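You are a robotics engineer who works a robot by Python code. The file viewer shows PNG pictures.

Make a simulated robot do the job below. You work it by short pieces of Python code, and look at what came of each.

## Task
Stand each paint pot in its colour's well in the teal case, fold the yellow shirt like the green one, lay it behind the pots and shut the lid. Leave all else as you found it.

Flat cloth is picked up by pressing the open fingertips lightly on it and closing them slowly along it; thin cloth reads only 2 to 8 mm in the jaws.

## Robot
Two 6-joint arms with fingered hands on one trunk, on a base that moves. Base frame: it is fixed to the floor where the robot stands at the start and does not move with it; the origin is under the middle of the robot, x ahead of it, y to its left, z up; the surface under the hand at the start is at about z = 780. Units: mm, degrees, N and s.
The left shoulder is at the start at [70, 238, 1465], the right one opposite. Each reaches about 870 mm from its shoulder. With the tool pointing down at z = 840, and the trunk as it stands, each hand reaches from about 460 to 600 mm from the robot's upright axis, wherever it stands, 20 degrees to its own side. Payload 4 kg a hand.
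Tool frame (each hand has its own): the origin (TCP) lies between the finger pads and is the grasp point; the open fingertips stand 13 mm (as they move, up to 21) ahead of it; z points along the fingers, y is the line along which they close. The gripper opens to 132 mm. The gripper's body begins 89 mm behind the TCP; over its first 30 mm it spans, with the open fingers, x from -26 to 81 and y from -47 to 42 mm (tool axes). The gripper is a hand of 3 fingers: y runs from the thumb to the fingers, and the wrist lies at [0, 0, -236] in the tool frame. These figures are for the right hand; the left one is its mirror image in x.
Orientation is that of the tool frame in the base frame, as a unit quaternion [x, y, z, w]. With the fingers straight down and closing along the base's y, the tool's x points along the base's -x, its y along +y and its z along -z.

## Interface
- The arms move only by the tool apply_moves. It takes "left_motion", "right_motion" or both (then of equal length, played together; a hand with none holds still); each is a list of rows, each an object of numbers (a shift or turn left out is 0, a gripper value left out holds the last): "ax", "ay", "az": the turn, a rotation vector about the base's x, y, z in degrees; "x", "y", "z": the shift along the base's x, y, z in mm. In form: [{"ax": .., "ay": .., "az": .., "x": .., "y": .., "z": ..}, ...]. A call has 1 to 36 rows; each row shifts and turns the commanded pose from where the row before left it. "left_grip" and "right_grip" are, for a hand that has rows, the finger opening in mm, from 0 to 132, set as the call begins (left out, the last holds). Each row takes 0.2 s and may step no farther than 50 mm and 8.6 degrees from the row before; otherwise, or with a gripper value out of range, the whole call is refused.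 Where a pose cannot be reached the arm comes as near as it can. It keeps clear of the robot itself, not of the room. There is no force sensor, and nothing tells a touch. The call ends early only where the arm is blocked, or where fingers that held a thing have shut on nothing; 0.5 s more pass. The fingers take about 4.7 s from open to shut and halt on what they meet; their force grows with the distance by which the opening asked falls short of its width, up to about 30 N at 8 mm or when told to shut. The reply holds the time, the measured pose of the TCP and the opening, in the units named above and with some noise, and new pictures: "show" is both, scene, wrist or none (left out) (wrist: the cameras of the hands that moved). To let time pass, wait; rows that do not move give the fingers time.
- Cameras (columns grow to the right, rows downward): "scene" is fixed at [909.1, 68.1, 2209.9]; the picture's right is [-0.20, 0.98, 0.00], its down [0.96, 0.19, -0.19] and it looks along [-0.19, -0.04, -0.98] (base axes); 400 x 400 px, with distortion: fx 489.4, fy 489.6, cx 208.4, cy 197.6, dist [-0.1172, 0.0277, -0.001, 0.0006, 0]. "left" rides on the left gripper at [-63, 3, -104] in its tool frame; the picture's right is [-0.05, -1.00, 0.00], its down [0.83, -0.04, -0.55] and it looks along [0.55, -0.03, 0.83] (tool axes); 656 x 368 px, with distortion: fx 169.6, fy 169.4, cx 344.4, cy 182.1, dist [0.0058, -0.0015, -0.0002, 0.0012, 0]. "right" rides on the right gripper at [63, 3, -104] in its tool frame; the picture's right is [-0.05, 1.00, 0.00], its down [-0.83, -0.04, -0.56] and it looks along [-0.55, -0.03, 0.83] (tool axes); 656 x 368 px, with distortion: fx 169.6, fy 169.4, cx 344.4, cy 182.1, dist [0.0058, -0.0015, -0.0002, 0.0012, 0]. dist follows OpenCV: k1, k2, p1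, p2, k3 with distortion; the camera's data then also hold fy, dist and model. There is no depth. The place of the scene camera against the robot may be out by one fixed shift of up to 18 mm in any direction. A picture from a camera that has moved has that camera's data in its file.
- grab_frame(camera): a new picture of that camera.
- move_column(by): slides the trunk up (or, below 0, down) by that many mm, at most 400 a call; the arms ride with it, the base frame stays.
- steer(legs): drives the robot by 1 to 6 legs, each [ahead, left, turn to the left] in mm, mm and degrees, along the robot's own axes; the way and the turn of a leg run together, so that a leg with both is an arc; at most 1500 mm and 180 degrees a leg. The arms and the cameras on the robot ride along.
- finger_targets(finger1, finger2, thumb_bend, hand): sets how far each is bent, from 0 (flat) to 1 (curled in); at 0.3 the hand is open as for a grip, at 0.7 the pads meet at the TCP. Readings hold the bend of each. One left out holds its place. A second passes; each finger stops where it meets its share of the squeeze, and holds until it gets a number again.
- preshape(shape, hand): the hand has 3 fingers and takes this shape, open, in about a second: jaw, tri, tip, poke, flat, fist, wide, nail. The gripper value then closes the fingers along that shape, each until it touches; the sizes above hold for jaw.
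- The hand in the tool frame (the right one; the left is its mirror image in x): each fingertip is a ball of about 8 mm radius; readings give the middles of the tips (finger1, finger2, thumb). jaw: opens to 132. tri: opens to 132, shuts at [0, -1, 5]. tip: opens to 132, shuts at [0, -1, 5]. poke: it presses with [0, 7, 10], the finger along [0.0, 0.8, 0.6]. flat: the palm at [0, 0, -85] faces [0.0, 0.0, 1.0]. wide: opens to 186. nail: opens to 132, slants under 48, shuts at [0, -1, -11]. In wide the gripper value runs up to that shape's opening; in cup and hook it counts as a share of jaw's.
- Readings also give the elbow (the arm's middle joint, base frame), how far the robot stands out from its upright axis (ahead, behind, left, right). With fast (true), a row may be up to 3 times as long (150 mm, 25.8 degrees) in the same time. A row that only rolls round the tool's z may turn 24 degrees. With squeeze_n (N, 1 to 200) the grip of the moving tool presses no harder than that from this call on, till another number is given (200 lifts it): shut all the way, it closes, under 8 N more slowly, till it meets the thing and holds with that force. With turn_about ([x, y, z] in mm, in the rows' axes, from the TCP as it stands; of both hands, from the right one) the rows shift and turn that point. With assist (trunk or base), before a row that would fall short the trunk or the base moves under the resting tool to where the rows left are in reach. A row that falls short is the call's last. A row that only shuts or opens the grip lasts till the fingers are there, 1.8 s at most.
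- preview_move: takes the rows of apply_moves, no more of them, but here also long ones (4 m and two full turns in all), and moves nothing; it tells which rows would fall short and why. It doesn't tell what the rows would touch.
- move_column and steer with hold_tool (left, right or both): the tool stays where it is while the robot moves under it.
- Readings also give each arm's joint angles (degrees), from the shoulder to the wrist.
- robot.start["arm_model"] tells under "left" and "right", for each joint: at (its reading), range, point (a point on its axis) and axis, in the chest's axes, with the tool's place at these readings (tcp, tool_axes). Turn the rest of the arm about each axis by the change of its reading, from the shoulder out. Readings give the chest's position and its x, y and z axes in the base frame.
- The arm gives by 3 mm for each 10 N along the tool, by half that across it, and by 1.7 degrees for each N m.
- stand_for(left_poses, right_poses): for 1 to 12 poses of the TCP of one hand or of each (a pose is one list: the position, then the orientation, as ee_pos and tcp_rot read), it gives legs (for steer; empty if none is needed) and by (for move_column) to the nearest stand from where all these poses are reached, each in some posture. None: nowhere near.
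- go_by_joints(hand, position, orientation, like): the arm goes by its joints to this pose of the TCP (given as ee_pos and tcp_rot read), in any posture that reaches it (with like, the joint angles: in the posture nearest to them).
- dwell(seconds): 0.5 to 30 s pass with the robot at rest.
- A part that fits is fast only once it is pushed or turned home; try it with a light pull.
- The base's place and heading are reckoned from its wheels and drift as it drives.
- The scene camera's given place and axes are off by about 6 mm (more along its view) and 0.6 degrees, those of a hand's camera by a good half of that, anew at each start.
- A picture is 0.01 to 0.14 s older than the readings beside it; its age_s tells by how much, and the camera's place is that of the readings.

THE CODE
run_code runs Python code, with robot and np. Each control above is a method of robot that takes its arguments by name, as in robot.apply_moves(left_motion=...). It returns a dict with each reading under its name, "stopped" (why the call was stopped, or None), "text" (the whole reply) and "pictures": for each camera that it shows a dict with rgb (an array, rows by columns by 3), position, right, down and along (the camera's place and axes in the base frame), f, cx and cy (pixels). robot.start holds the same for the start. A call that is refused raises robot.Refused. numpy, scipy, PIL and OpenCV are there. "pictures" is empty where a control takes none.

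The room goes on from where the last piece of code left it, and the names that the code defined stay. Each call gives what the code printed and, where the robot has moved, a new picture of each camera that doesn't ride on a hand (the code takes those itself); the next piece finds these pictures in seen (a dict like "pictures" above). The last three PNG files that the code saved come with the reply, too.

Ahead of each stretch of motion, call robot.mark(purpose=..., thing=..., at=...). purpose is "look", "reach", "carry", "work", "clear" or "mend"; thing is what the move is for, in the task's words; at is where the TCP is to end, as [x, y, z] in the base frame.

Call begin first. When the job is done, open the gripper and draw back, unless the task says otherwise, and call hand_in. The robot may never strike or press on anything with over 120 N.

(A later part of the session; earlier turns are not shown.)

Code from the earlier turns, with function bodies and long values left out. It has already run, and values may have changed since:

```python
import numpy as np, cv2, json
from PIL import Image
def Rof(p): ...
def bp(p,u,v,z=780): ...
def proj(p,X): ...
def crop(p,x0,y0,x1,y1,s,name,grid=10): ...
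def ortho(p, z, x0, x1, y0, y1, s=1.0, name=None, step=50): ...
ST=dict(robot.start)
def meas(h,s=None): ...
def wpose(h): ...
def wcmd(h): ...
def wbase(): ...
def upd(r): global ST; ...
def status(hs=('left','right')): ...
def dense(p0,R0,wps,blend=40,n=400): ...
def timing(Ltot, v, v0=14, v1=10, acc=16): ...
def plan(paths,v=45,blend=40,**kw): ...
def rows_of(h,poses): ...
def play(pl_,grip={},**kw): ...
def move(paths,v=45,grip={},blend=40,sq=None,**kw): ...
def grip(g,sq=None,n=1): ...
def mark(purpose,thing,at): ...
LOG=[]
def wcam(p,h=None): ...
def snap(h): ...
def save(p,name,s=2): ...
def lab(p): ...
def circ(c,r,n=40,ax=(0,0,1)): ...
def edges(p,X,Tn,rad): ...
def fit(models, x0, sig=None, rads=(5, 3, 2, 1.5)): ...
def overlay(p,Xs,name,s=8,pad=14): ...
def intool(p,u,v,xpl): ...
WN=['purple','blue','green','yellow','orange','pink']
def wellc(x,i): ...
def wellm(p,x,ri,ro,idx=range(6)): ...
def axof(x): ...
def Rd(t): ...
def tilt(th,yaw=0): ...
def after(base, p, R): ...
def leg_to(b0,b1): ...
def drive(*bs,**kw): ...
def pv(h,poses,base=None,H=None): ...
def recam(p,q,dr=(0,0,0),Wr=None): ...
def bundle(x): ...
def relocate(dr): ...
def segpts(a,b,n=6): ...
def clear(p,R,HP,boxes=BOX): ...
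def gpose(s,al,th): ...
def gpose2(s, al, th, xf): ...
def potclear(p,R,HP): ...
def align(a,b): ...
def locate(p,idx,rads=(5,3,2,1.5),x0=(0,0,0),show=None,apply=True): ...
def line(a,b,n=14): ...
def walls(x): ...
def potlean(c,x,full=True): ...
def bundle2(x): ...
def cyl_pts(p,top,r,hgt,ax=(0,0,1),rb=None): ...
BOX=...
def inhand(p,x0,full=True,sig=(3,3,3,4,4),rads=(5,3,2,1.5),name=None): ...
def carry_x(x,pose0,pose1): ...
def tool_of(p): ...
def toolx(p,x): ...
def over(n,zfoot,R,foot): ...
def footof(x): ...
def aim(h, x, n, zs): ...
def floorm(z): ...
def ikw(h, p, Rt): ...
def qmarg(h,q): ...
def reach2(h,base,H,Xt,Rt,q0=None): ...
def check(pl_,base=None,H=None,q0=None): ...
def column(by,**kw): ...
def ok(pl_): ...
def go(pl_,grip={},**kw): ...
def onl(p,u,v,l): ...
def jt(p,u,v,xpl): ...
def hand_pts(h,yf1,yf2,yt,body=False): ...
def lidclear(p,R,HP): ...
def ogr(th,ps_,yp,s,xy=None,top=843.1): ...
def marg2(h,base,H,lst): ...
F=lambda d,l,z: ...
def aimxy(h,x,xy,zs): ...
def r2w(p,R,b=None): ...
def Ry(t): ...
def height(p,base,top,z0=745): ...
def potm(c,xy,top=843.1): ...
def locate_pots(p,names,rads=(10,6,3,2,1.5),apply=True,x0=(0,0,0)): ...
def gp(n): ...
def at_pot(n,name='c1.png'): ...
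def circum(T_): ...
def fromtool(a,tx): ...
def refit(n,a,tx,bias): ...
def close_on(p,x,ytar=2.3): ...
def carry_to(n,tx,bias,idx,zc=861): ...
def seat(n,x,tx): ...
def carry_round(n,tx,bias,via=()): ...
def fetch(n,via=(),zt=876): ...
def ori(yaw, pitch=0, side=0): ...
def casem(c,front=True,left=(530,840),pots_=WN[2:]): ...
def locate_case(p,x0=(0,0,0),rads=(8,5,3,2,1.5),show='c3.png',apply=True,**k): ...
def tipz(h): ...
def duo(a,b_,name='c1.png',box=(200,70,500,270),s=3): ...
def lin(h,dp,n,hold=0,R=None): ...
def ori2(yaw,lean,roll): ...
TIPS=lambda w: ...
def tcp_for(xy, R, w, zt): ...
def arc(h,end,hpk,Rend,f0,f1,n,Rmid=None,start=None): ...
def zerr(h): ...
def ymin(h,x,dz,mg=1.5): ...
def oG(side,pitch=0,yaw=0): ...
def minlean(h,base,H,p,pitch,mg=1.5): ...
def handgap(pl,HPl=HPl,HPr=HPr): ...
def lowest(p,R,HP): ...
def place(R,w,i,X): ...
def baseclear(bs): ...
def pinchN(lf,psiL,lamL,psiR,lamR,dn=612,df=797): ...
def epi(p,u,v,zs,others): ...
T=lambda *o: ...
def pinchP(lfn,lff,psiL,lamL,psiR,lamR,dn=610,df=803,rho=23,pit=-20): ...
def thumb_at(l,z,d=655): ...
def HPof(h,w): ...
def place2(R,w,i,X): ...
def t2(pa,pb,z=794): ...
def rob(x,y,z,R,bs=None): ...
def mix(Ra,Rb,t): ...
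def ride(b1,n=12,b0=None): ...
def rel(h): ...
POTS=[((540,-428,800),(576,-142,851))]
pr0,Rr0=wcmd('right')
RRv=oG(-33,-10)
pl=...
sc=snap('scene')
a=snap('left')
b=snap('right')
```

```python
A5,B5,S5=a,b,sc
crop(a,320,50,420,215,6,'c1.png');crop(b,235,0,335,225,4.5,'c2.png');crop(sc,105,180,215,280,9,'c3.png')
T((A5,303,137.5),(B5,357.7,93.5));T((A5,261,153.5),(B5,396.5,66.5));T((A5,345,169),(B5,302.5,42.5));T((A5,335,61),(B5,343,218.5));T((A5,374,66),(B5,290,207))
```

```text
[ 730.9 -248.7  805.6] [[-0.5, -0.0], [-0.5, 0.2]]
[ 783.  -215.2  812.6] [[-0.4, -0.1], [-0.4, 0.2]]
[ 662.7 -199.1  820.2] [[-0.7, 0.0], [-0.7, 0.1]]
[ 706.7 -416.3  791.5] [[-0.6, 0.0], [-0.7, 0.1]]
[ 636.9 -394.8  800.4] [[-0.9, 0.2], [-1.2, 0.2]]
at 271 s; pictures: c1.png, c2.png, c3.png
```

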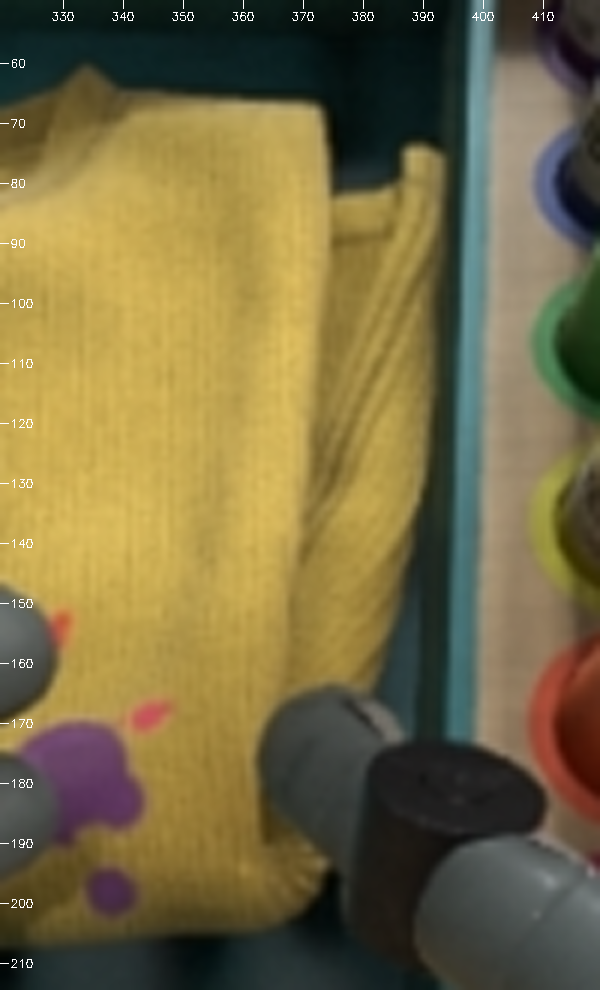

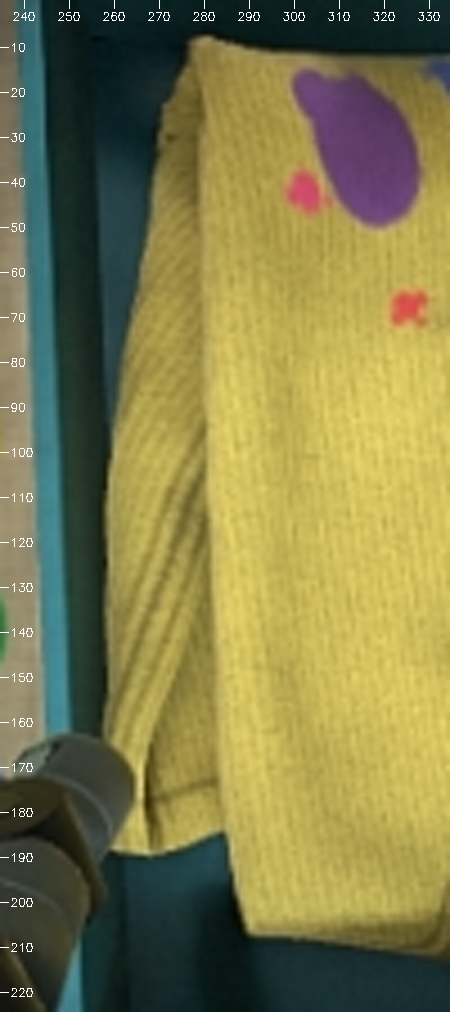

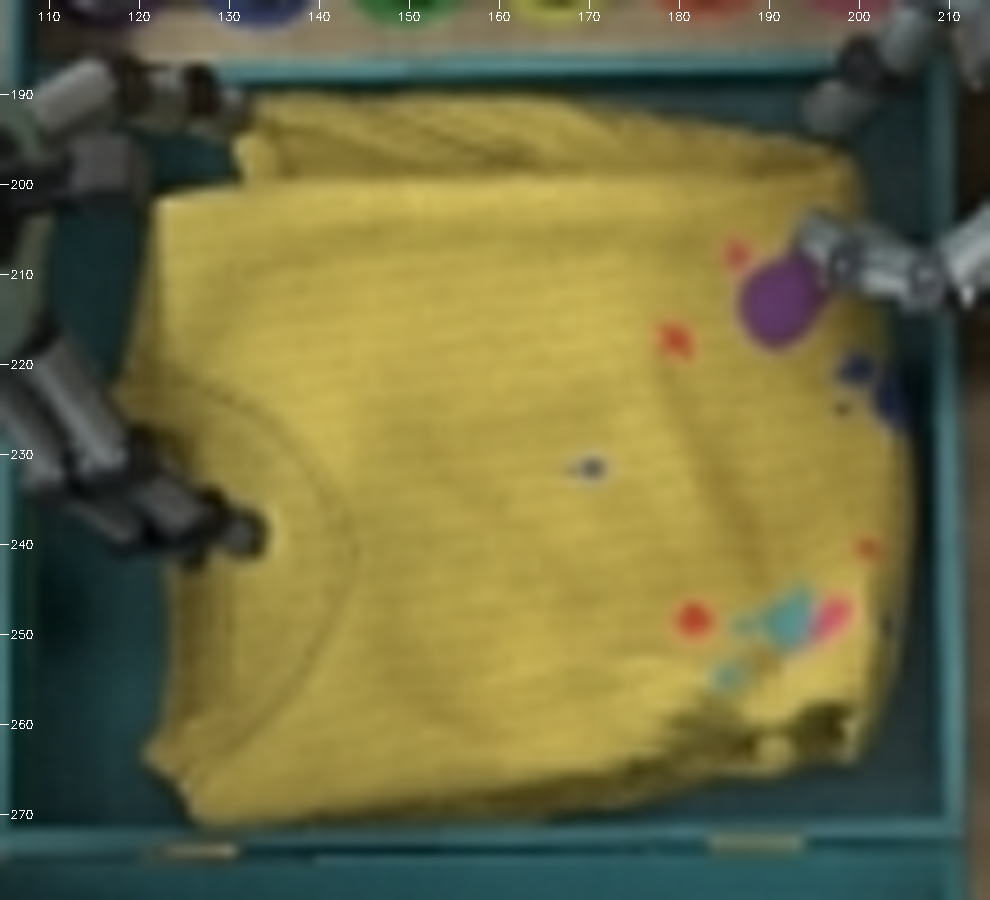

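```python
cands=[]
for i,p in enumerate(LOG):
    X=np.array([[930,-290,1190.]]);Xc=(X-p['position'])@Rof(p)
    if Xc[0,2]<30: continue
    u,v=proj(p,X)[0]
    if 15<u<641 and 15<v<353: cands.append((int(np.linalg.norm(Xc)),i,p['h'],int(u),int(v)))
cands.sort();print(cands[:12])
tiles=[]
for dd,i,h,u,v in cands[:6]:
    x0=int(np.clip(u-40,0,576));y0=int(np.clip(v-40,0,288));crop(LOG[i],x0,y0,x0+80,y0+80,5,'t.png');tiles.append(np.array(Image.open('t.png')))
while len(tiles)<6: tiles.append(np.zeros_like(tiles[0]))
Image.fromarray(np.vstack([np.hstack(tiles[:3]),np.hstack(tiles[3:])])).save('c1.png')
crop(sc,60,265,220,320,7,'c2.png')
```

```text
[(389, 123, 'right', 455, 149), (443, 125, 'right', 629, 174), (452, 121, 'right', 429, 219)]
at 271 s; pictures: t.png, c1.png, c2.png
```

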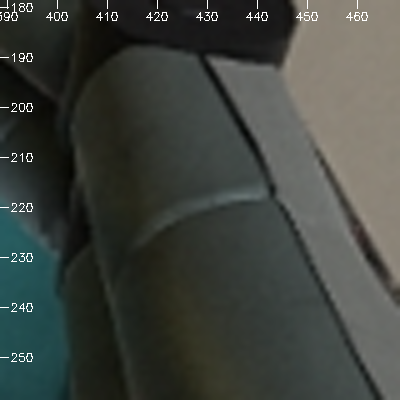

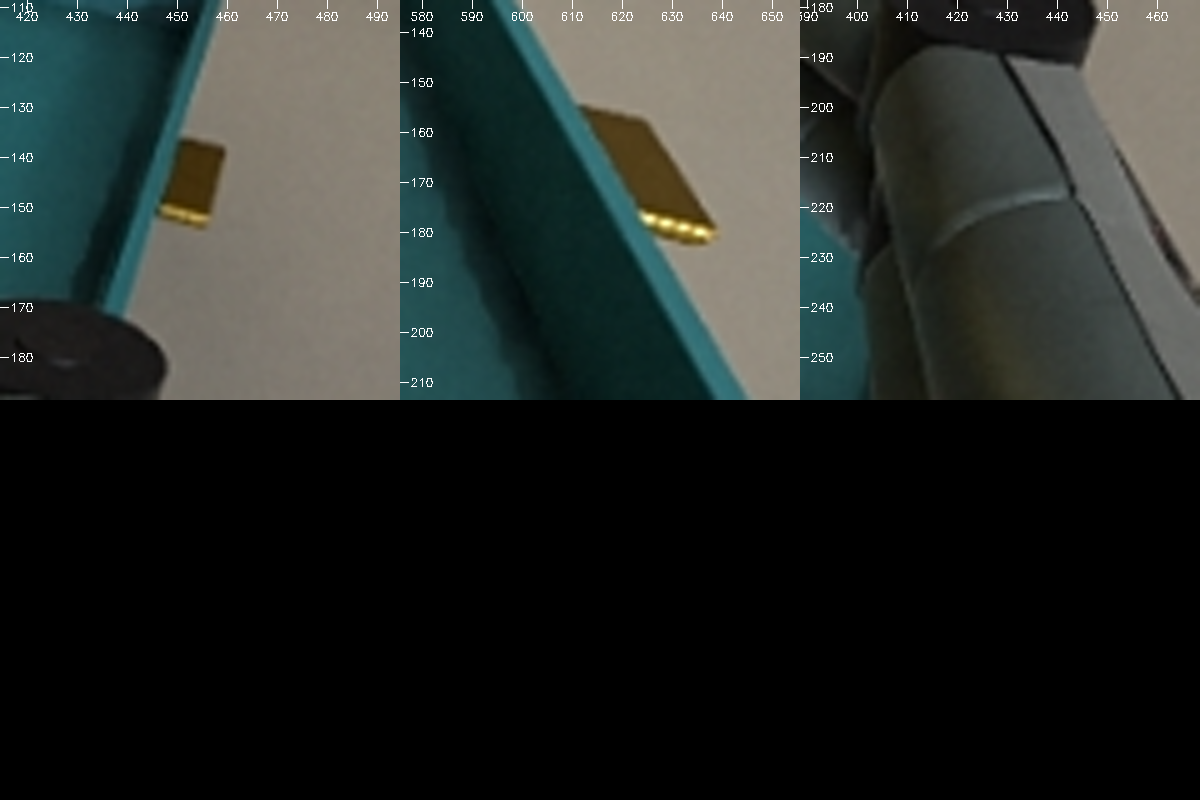

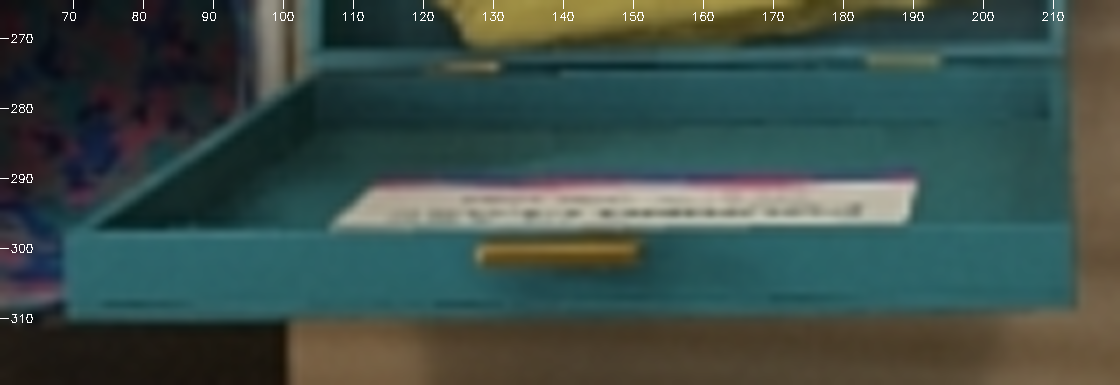

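```python
P1,P2=LOG[123],LOG[125]
crop(P1,320,60,480,200,6,'c1.png');crop(P2,380,60,656,300,4,'c2.png')
print('tab tips');T((P1,459.7,138),(P2,624.5,157),(sc,150.7,299.5));T((P1,456.8,151.5),(P2,639,180),(sc,127.5,300))
T((P1,456,154.2),(P2,637,182.5),(sc,127.8,302.5))
for n,(u,v) in dict(rimL=(212.3,296.3),rimR=(69.3,297.8),outL=(213,308.7),outR=(69,310.3)).items(): print(n,bp(sc,u,v,1173).round(1))
for n,(u,v) in dict(hingeL=(189,273.3),hingeR=(126,274.3)).items(): print(n,bp(sc,u,v,835).round(1))
```

```text
tab tips
[ 921.5 -263.9 1189.1] [[-1.0, 0.0], [2.4, 0.3], [0.4, 0.1]]
[ 920.9 -312.2 1189.6] [[-1.5, 0.9], [3.8, 0.5], [0.9, -0.4]]
[ 926.1 -311.7 1190.4] [[-1.0, 0.5], [2.4, 0.8], [0.8, -0.4]]
rimL [ 917.1 -133.6 1173. ]
rimR [ 915.9 -444.6 1173. ]
outL [ 943.5 -132.7 1173. ]
outR [ 942.7 -444.8 1173. ]
hingeL [ 854.7 -196.6  835. ]
hingeR [ 854.5 -377.2  835. ]
at 271 s; pictures: c1.png, c2.png
```

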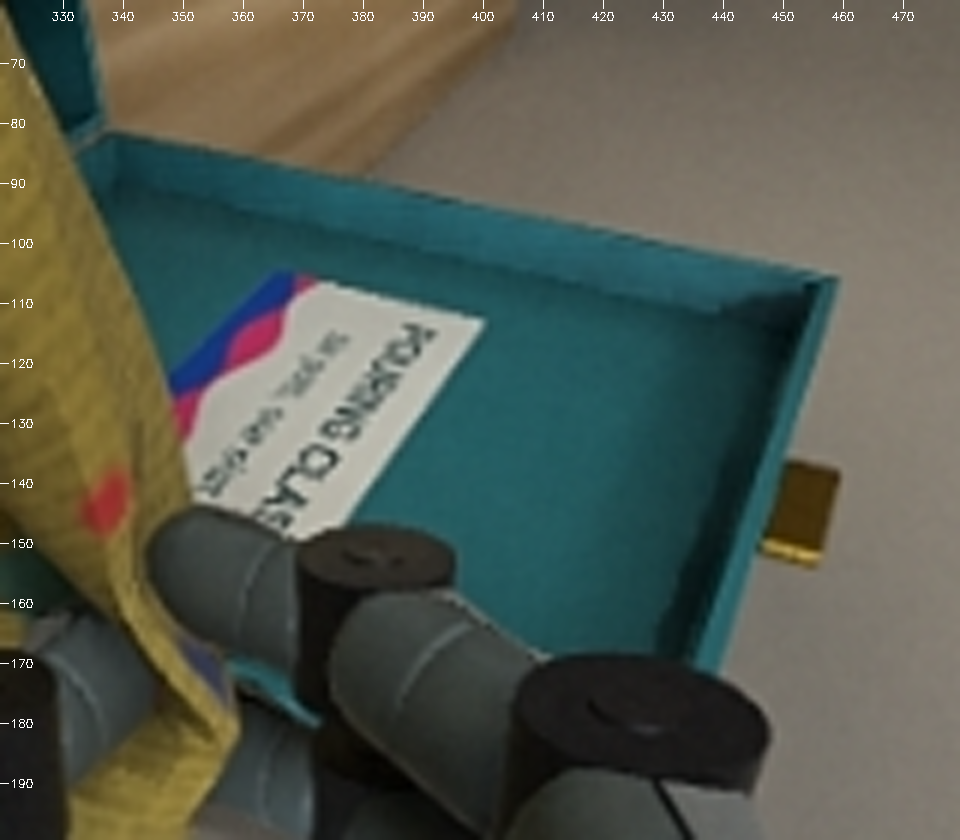

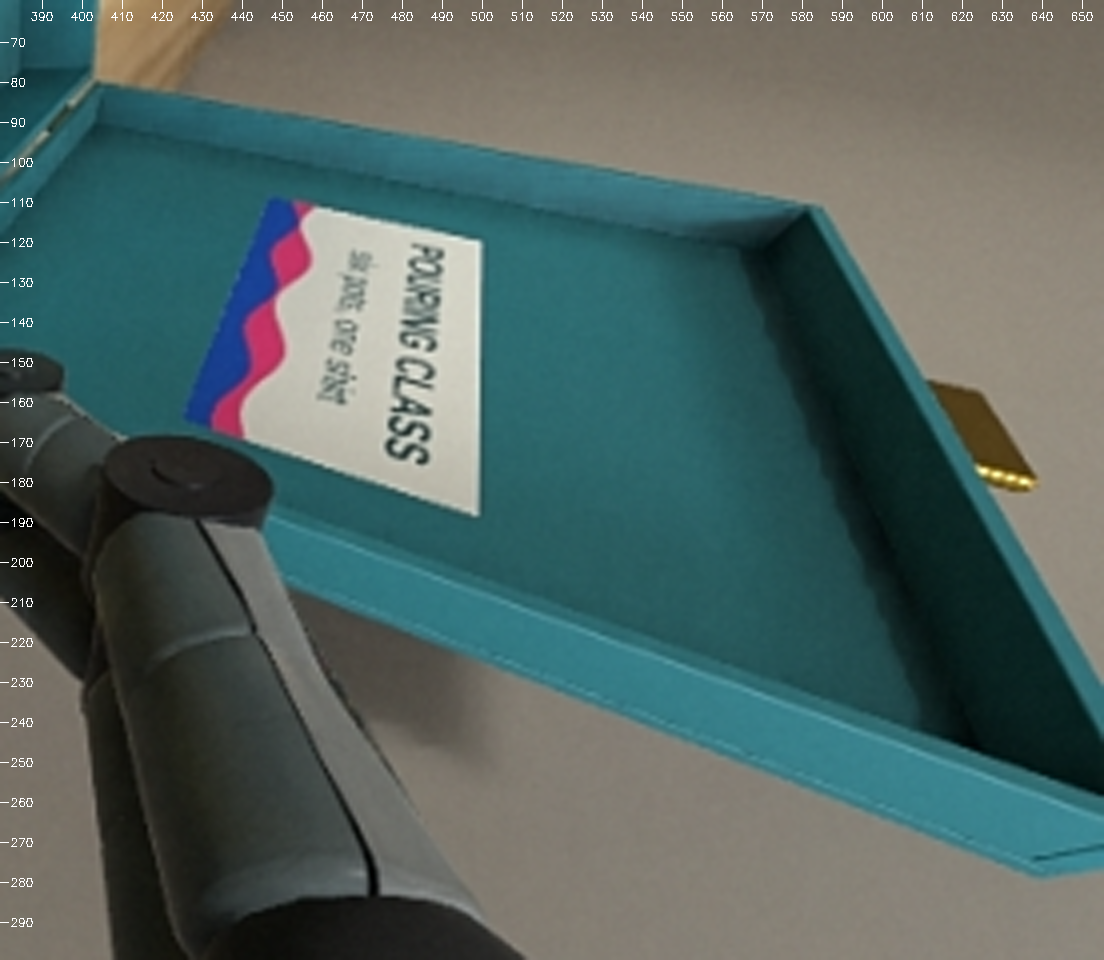

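```python
HINGE=np.array([855.5,0,835.])
def lidax(th):
    t=np.radians(th);return np.array([-np.cos(t),0,np.sin(t)]),np.array([np.sin(t),0,np.cos(t)])
def lidpose(th,lag,s,uf,w=34,l=-287,gap=2.5):
    # hand whose fingertips ride 'gap' off the lid's outer face at radius uf (outer finger), thumb at l
    u,n=lidax(th);R=oG(-s,th-90+lag);Tp=TIPS(w)@R.T
    uu=Tp@u;nn=Tp@n
    p=HINGE+u*(uf-uu[:2].max())+n*(26+8+gap-nn[:2].min());p[1]=l-Tp[2,1];return p,R
def lidsched(th): return np.interp(th,[0,10,50,100],[32,32,8,-18]),np.interp(th,[0,10,50,100],[334,334,330,328])
for s in (25,35,45):
    best=[]
    for bs in ((270,-70,0),(300,-70,0),(330,-70,0),(300,0,0),(330,0,0),(360,-70,0)):
        for H in (1340,1400,1460):
            q=None;ms=[];dq=0
            for th in range(100,-1,-10):
                lag,uf=lidsched(th);p,R=lidpose(th,lag,s,uf);qn,m=reach2('right',bs,H,p,R,q);ms.append(m)
                if q is not None: dq=max(dq,np.abs(qn-q).max())
                q=qn
            best.append((round(min(ms),1),int(dq),bs,H,np.round(q).astype(int).tolist()))
    best.sort(reverse=True);print(s);[print('  ',x) for x in best[:4]]
# tucking stroke
HPo=hand_pts('right',74,74,75,True)
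def thumbpose(X,R): return np.array(X,float)-R@np.array([0,-75,3.9]),R
for side,pit in ((30,-14),(30,-12),(35,-14)):
    R=oG(-side,pit);o=[]
    for X in ((617,-184,798),(618,-230,798),(625,-290,798),(628,-378,798)):
        p,_=thumbpose(X,R);o.append((round(clear(p,R,HPo,BOX+POTS),1),round(reach2('right',(128,-72,0),1212,p,R)[1],1)))
    print(side,pit,o,(p+np.array([[12,74,5],[-12,74,5]])@R.T).round().tolist())
```

```text
25
   (np.float64(4.7), 57, (270, -70, 0), 1460, [-46, 13, 0, 88, 133, -30, -123])
   (np.float64(1.1), 51, (300, -70, 0), 1460, [-49, 13, 0, 88, 138, -32, -129])
   (np.float64(-21.8), 65, (330, -70, 0), 1460, [-52, 13, 0, 87, 142, -34, -135])
   (np.float64(-29.8), 84, (270, -70, 0), 1400, [-55, 17, 0, 104, 129, -23, -114])
35
   (np.float64(11.4), 37, (270, -70, 0), 1460, [-42, 18, 0, 83, 128, -40, -116])
   (np.float64(-18.1), 88, (300, -70, 0), 1460, [-45, 18, 0, 83, -48, 41, 59])
   (np.float64(-33.6), 100, (330, -70, 0), 1460, [-48, 17, 0, 82, -44, 43, 54])
   (np.float64(-41.1), 64, (270, -70, 0), 1400, [-51, 23, 0, 99, -52, 33, 71])
45
   (np.float64(15.6), 28, (270, -70, 0), 1460, [-36, 21, 0, 76, 125, -52, -112])
   (np.float64(10.3), 33, (300, -70, 0), 1460, [-40, 21, 0, 77, 128, -53, -116])
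   (np.float64(-31.5), 85, (330, -70, 0), 1460, [-43, 21, 0, 76, 131, -54, -120])
   (np.float64(-40.1), 75, (270, -70, 0), 1400, [-46, 27, 0, 93, -53, 44, 75])
30 -14 [(np.float64(5.1), np.float64(8.0)), (np.float64(6.1), np.float64(15.8)), (np.float64(13.1), np.float64(19.6)), (np.float64(16.1), np.float64(22.1))] [[771.0, -367.0, 839.0], [774.0, -388.0, 827.0]]
30 -12 [(np.float64(5.8), np.float64(8.1)), (np.float64(6.8), np.float64(15.6)), (np.float64(13.8), np.float64(18.2)), (np.float64(16.8), np.float64(20.4))] [[773.0, -367.0, 834.0], [775.0, -388.0, 822.0]]
35 -14 [(np.float64(5.4), np.float64(11.0)), (np.float64(6.4), np.float64(18.4)), (np.float64(13.4), np.float64(21.5)), (np.float64(16.3), np.float64(22.8))] [[771.0, -368.0, 840.0], [774.0, -387.0, 826.0]]
at 271 s; pictures: none, as the robot has not moved
```

```python
mark('reach','yellow shirt',thumbpose((616,-184,798),oG(-32,-14))[0])
print([baseclear(b_)[0] for b_ in ride((130,-78,0))])
drive((130,-78,0)); status()
a=snap('left'); b=snap('right'); Image.fromarray(np.vstack([cv2.resize(a['rgb'],None,fx=1.5,fy=1.5),cv2.resize(b['rgb'],None,fx=1.5,fy=1.5)])).save('c2.png')
ca=locate_case(a,apply=False,show='c3.png',pots_=WN[1:]);cb=locate_case(b,apply=False,show='c1.png',pots_=WN[4:])
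```

```text
[41, 42, 44, 48, 53, 59, 66, 74, 83, 93, 103, 114, 125]
[[3.0, 183.7, -0.48]] 
t 273.1 base [129.5 -82.6  -0. ] chest 1212.4
  left [655.2  12.8 905.4] err [0. 0. 0.] [0. 0. 0.] w 23.2 q [20.0, 7.5, 0.0, 100.4, 58.9, -101.8, 21.9]
  right [ 695.5 -185.3  905.7] err [0. 0. 0.] [0. 0. 0.] w 121.0 q [28.7, -1.3, 0.0, 96.4, 34.0, -110.6, 14.7]
drift [1.23, 1.7, 0.1] 0.305
drift [2.54, 0.89, 0.11] 0.158
at 273 s; pictures: scene, c2.png, c3.png, c1.png
```

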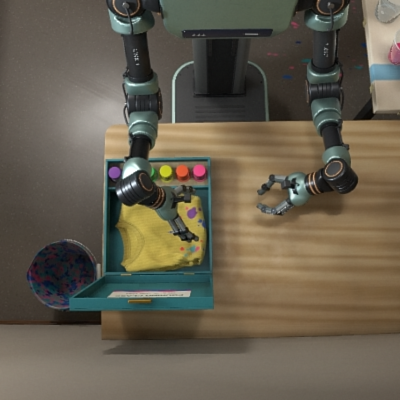

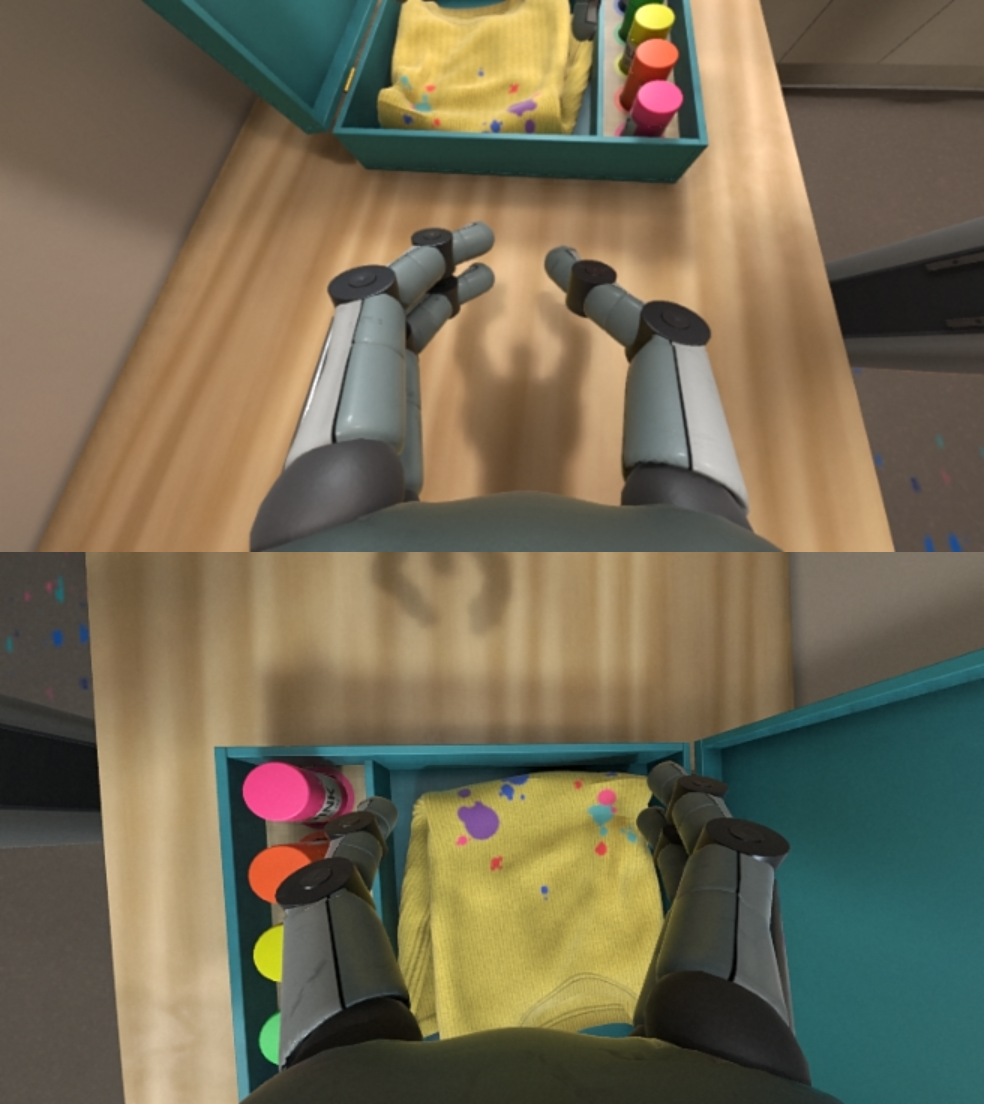

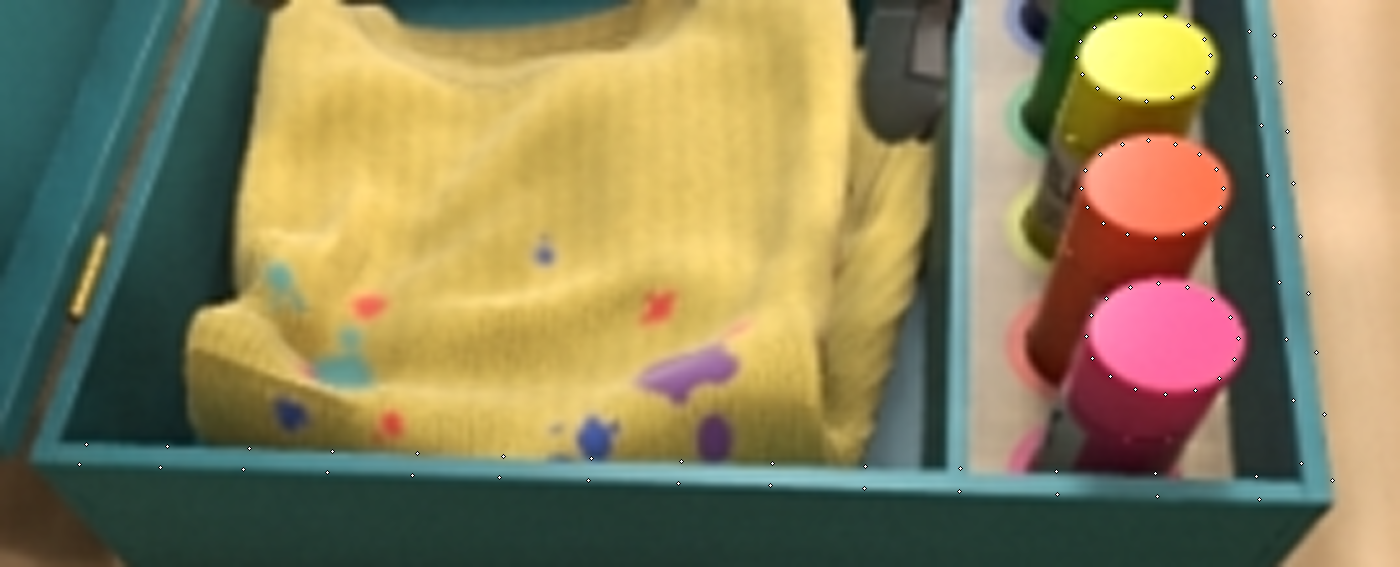

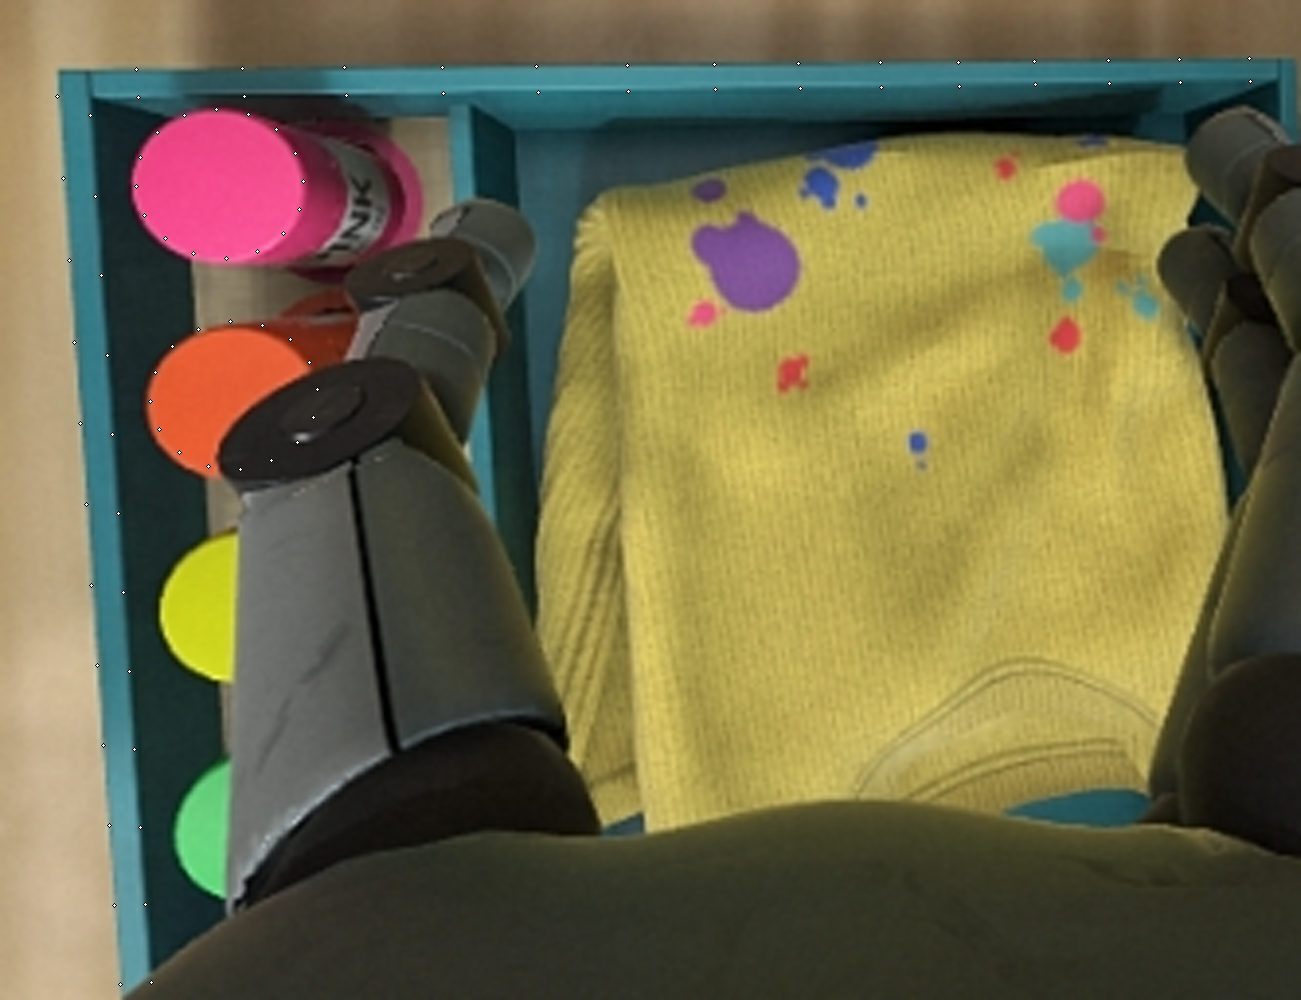

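```python
cb=locate_case(b,apply=True,show=None,pots_=WN[4:])
Ra=oG(-32,-17);Rb=oG(-31,-14)
Wp=[thumbpose((617,-184,835),Ra),thumbpose((617,-186,799),Ra),thumbpose((618,-228,798),Ra),thumbpose((625,-285,798),Rb),thumbpose((629,-335,798),Rb),thumbpose((630,-366,799),Rb)]
pl=plan({'right':Wp[:2]},v=22,blend=10,v1=6)
print([round(clear(p,R,HPo,BOX+POTS),1) for p,R in pl['right']])
go(pl,grip={'right':132}); print(tipz('right').round(1),zerr('right'))
mark('work','yellow shirt',Wp[-1][0])
pl=plan({'right':Wp[2:]},v=14,blend=15,v0=7,v1=7)
print([round(clear(p,R,HPo,BOX+POTS),1) for p,R in pl['right']])
go(pl); status(); print(tipz('right').round(1))
sc=snap('scene'); ortho(sc,810,480,900,-540,-60,2.2,'c1.png')
a=snap('left'); b=snap('right'); duo(a,b,'c2.png',box=(180,0,500,230),s=3)
```

```text
drift [2.54, 0.89, 0.11] 0.158
[np.float64(45.1), np.float64(27.6), np.float64(10.9), np.float64(6.0), np.float64(4.1), np.float64(4.1)]
right margins [7, 8, 7, 8, 8, 8] max step 3 q end [ 17.6  -1.1   0.   95.9  31.  -95.6   3.5]
[[ 756.8 -174.2  847.5]
 [ 760.9 -194.2  835.2]
 [ 616.2 -184.8  799.2]] 0.009251677999827734
[np.float64(4.3), np.float64(4.6), np.float64(5.1), np.float64(6.2), np.float64(8.0), np.float64(9.9), np.float64(11.8), np.float64(13.4), np.float64(14.6), np.float64(15.8), np.float64(16.8), np.float64(17.5), np.float64(17.9), np.float64(18.2)]
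right margins [9, 12, 14, 16, 19, 20, 20, 20, 20, 21, 21, 21, 22, 22] max step 2 q end [ 22.9  25.5   0.   81.7  56.2 -93.1  -2.2]
t 278.6 base [131.5 -82.4   0.1] chest 1212.4
  left [657.1  13.2 905.5] err [-0.  -0.6  0.1] [ 0.2 -0.  -0. ] w 23.2 q [20.0, 7.4, 0.0, 100.4, 58.9, -101.8, 21.9]
  right [ 702.4 -367.4  819.9] err [ 0.4  0.6 -0.5] [ 0.2 -0.1 -0. ] w 131.6 q [22.2, 25.9, 0.0, 83.1, 56.7, -93.1, -1.5]
[[ 772.7 -354.9  839.8]
 [ 776.1 -375.   827.5]
 [ 630.4 -365.   797.4]]
at 280 s; pictures: scene, c1.png, c2.png
```

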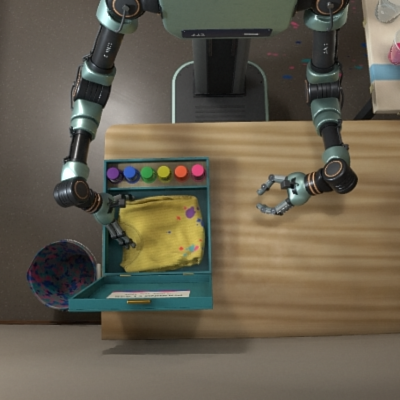

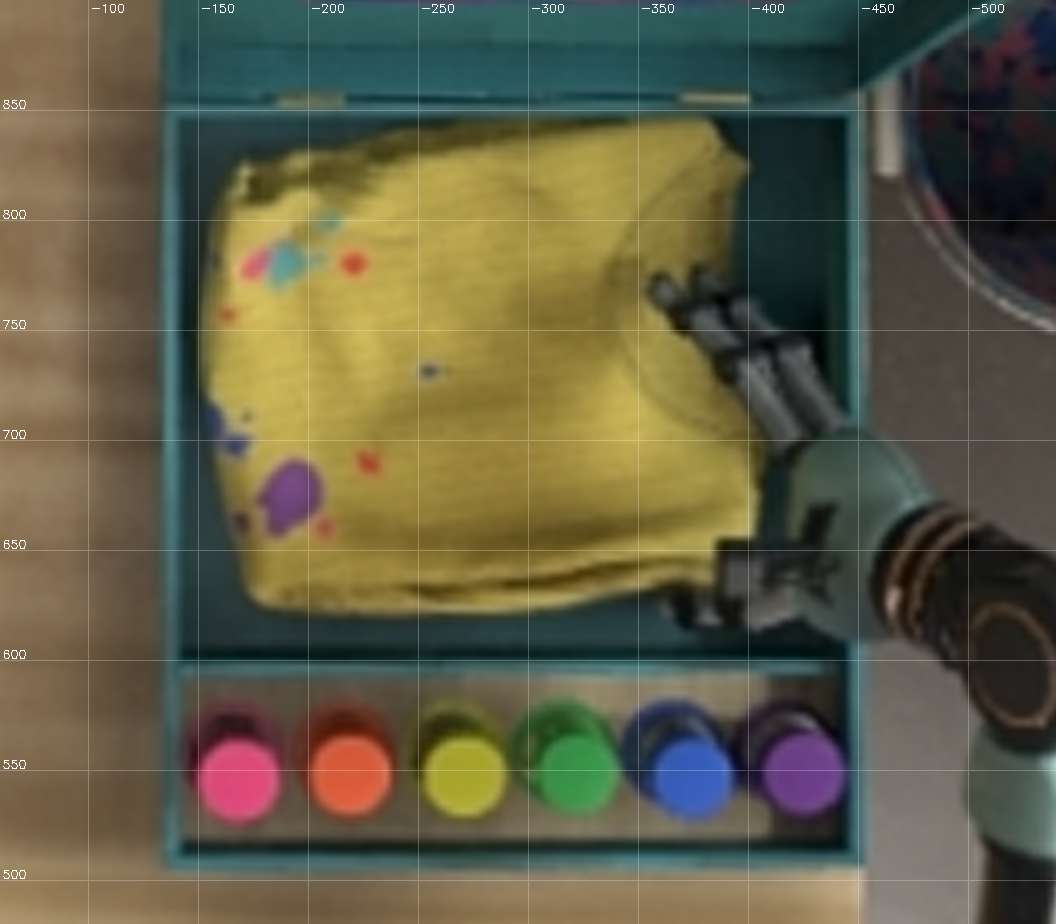

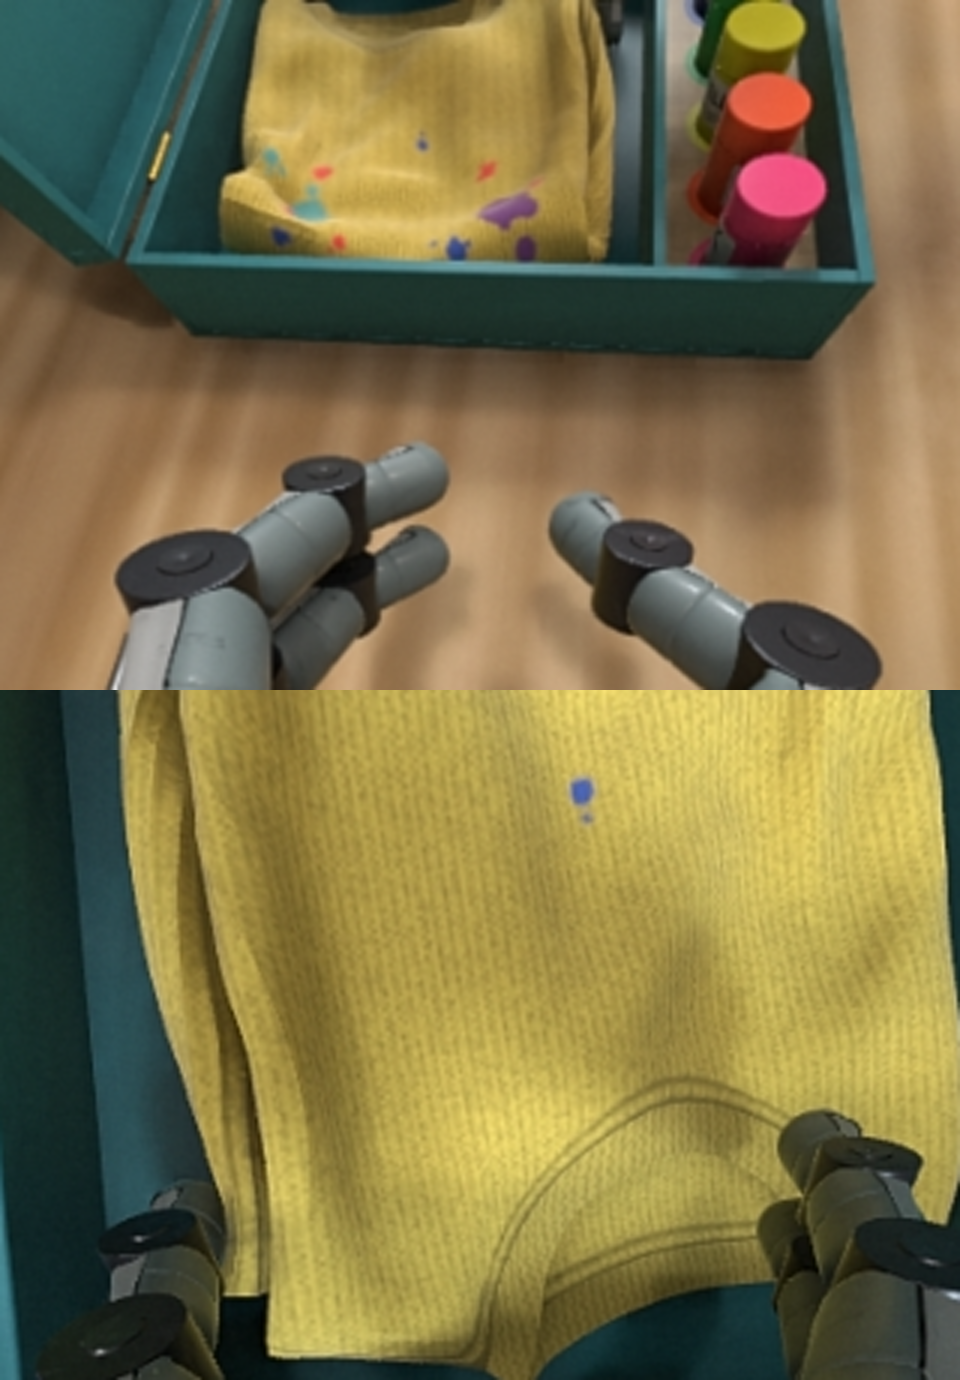

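```python
HINGE=np.array([857,0,835.]);LT=-292
pg,Rg=lidpose(100,-18,45,328,l=LT);print(pg.round(),(pg+TIPS(34)@Rg.T).round().tolist())
BL=(277,-82,0.1);dz=1460-ST['chest position'][2]
pre=pg+[-4,-8,76];aR=after(BL,pre-[0,0,dz],Rg);print(aR[0].round())
pr0,Rr0=wcmd('right');pl0,Rl0=wcmd('left')
mark('reach','lid',pg)
pl=plan({'right':[(pr0+[-2,-3,50],Rr0),(pr0+[25,25,120],mix(Rr0,Rg,0.5)),aR],'left':[((560,75,915),oG(35,-15,4))]},v=35,blend=30,v0=10)
print([int(clear(p,R,HPo,BOX+POTS)) for p,R in pl['right']],[int(lidclear(p,R,HPof('right',100))[0]) for p,R in pl['right']])
go(pl,grip={'right':52,'left':90}); status()
sc=snap('scene'); ortho(sc,810,480,900,-540,-60,2.2,'c1.png')
b=snap('right'); Image.fromarray(cv2.resize(b['rgb'],None,fx=1.8,fy=1.8)).save('c2.png')
```

```text
[ 926. -295. 1144.] [[950.0, -283.0, 1152.0], [952.0, -299.0, 1135.0], [901.0, -292.0, 1137.0]]
[ 777. -303.  972.]
[18, 20, 43, 74, 102, 117, 123, 127] [85, 89, 89, 82, 71, 53, 39, 33]
right margins [21, 18, 15, 12, 9, 8, 8, 8] max step 7 q end [  50.1   17.7    0.    61.9   60.4 -106.6    5. ]
left margins [13, 13, 12, 12, 12, 12, 13, 13] max step 5 q end [   3.8   21.2    0.   129.9   56.  -101.7   29.7]
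t 283.1 base [131.5 -82.4   0.1] chest 1212.4
  left [560.2  75.9 914.5] err [ 0.2  0.9 -0.5] [ 0.1  0.1 -0.1] w 89.5 q [3.4, 22.2, 0.0, 130.8, 56.7, -101.4, 30.3]
  right [ 776.5 -302.5  971.7] err [-0.1  0.7 -0.2] [-0.1  0.2  0.1] w 52.2 q [49.4, 17.9, 0.0, 63.9, 60.8, -107.1, 6.2]
at 283 s; pictures: scene, c1.png, c2.png
```

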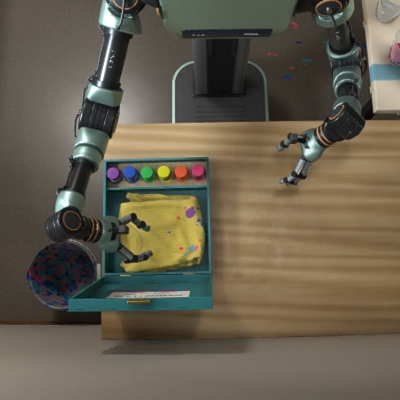

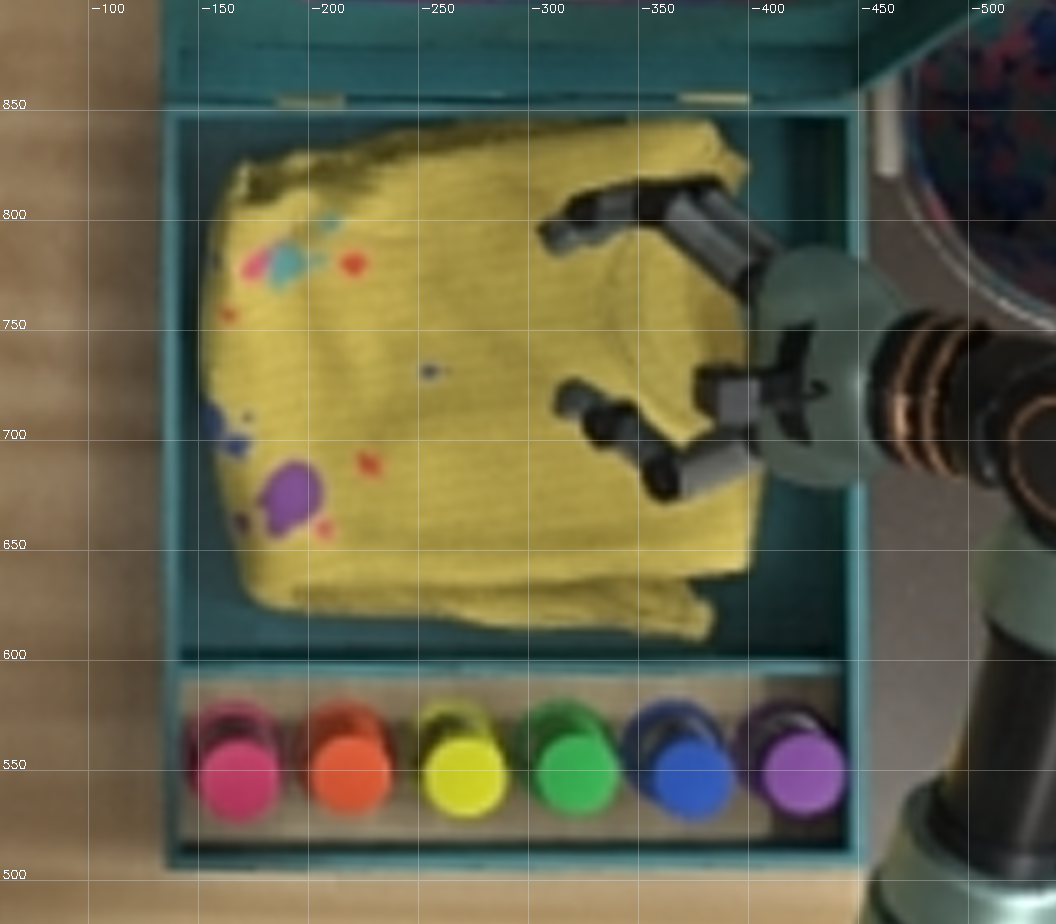

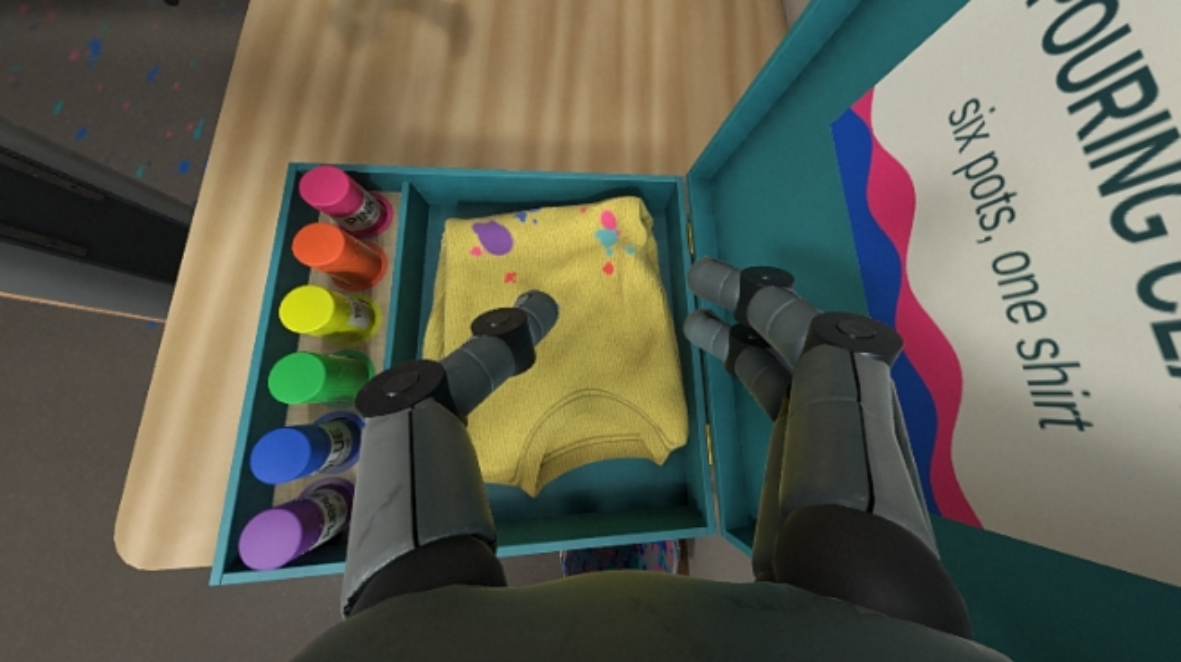

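```python
cb=locate_case(b,apply=False,show=None,pots_=WN)
BOX2=[(np.array(lo)+[0,-5,0],np.array(hi)+[0,-5,0]) for lo,hi in BOX+POTS]
Rb=oG(-30,-14)
mark('mend','yellow shirt',thumbpose((660,-356,801),Rb)[0])
pr0,Rr0=wcmd('right')
pl=plan({'right':[(thumbpose((632,-350,880),Rb)[0],mix(Rr0,Rb,0.85)),thumbpose((621,-356,840),Rb),thumbpose((620,-356,806),Rb)]},v=16,blend=20,v1=5)
print(len(pl['right']),[round(clear(p,R,HPof('right',min(132,52+5.6*(k+1))),BOX2),1) for k,(p,R) in enumerate(pl['right'])])
go(pl,grip={'right':132}); print(tipz('right').round(1),zerr('right'))
b=snap('right');crop(b,190,70,330,260,5,'c1.png')
a=snap('left');crop(a,200,0,480,160,4,'c2.png')
```

```text
drift [-0.48, 4.16, -0.45] 0.251
13 [np.float64(121.8), np.float64(116.4), np.float64(111.9), np.float64(108.4), np.float64(106.0), np.float64(93.0), np.float64(76.5), np.float64(60.2), np.float64(44.3), np.float64(30.0), np.float64(20.6), np.float64(14.5), np.float64(11.5)]
right margins [8, 9, 9, 10, 10, 11, 12, 14, 15, 17, 19, 20, 21] max step 4 q end [ 21.   25.2   0.   86.8  55.1 -94.3   1. ]
[[ 763.1 -344.4  846.8]
 [ 766.6 -365.4  834.8]
 [ 619.3 -354.5  805.9]] -0.22131508771485642
at 286 s; pictures: scene, c1.png, c2.png
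```

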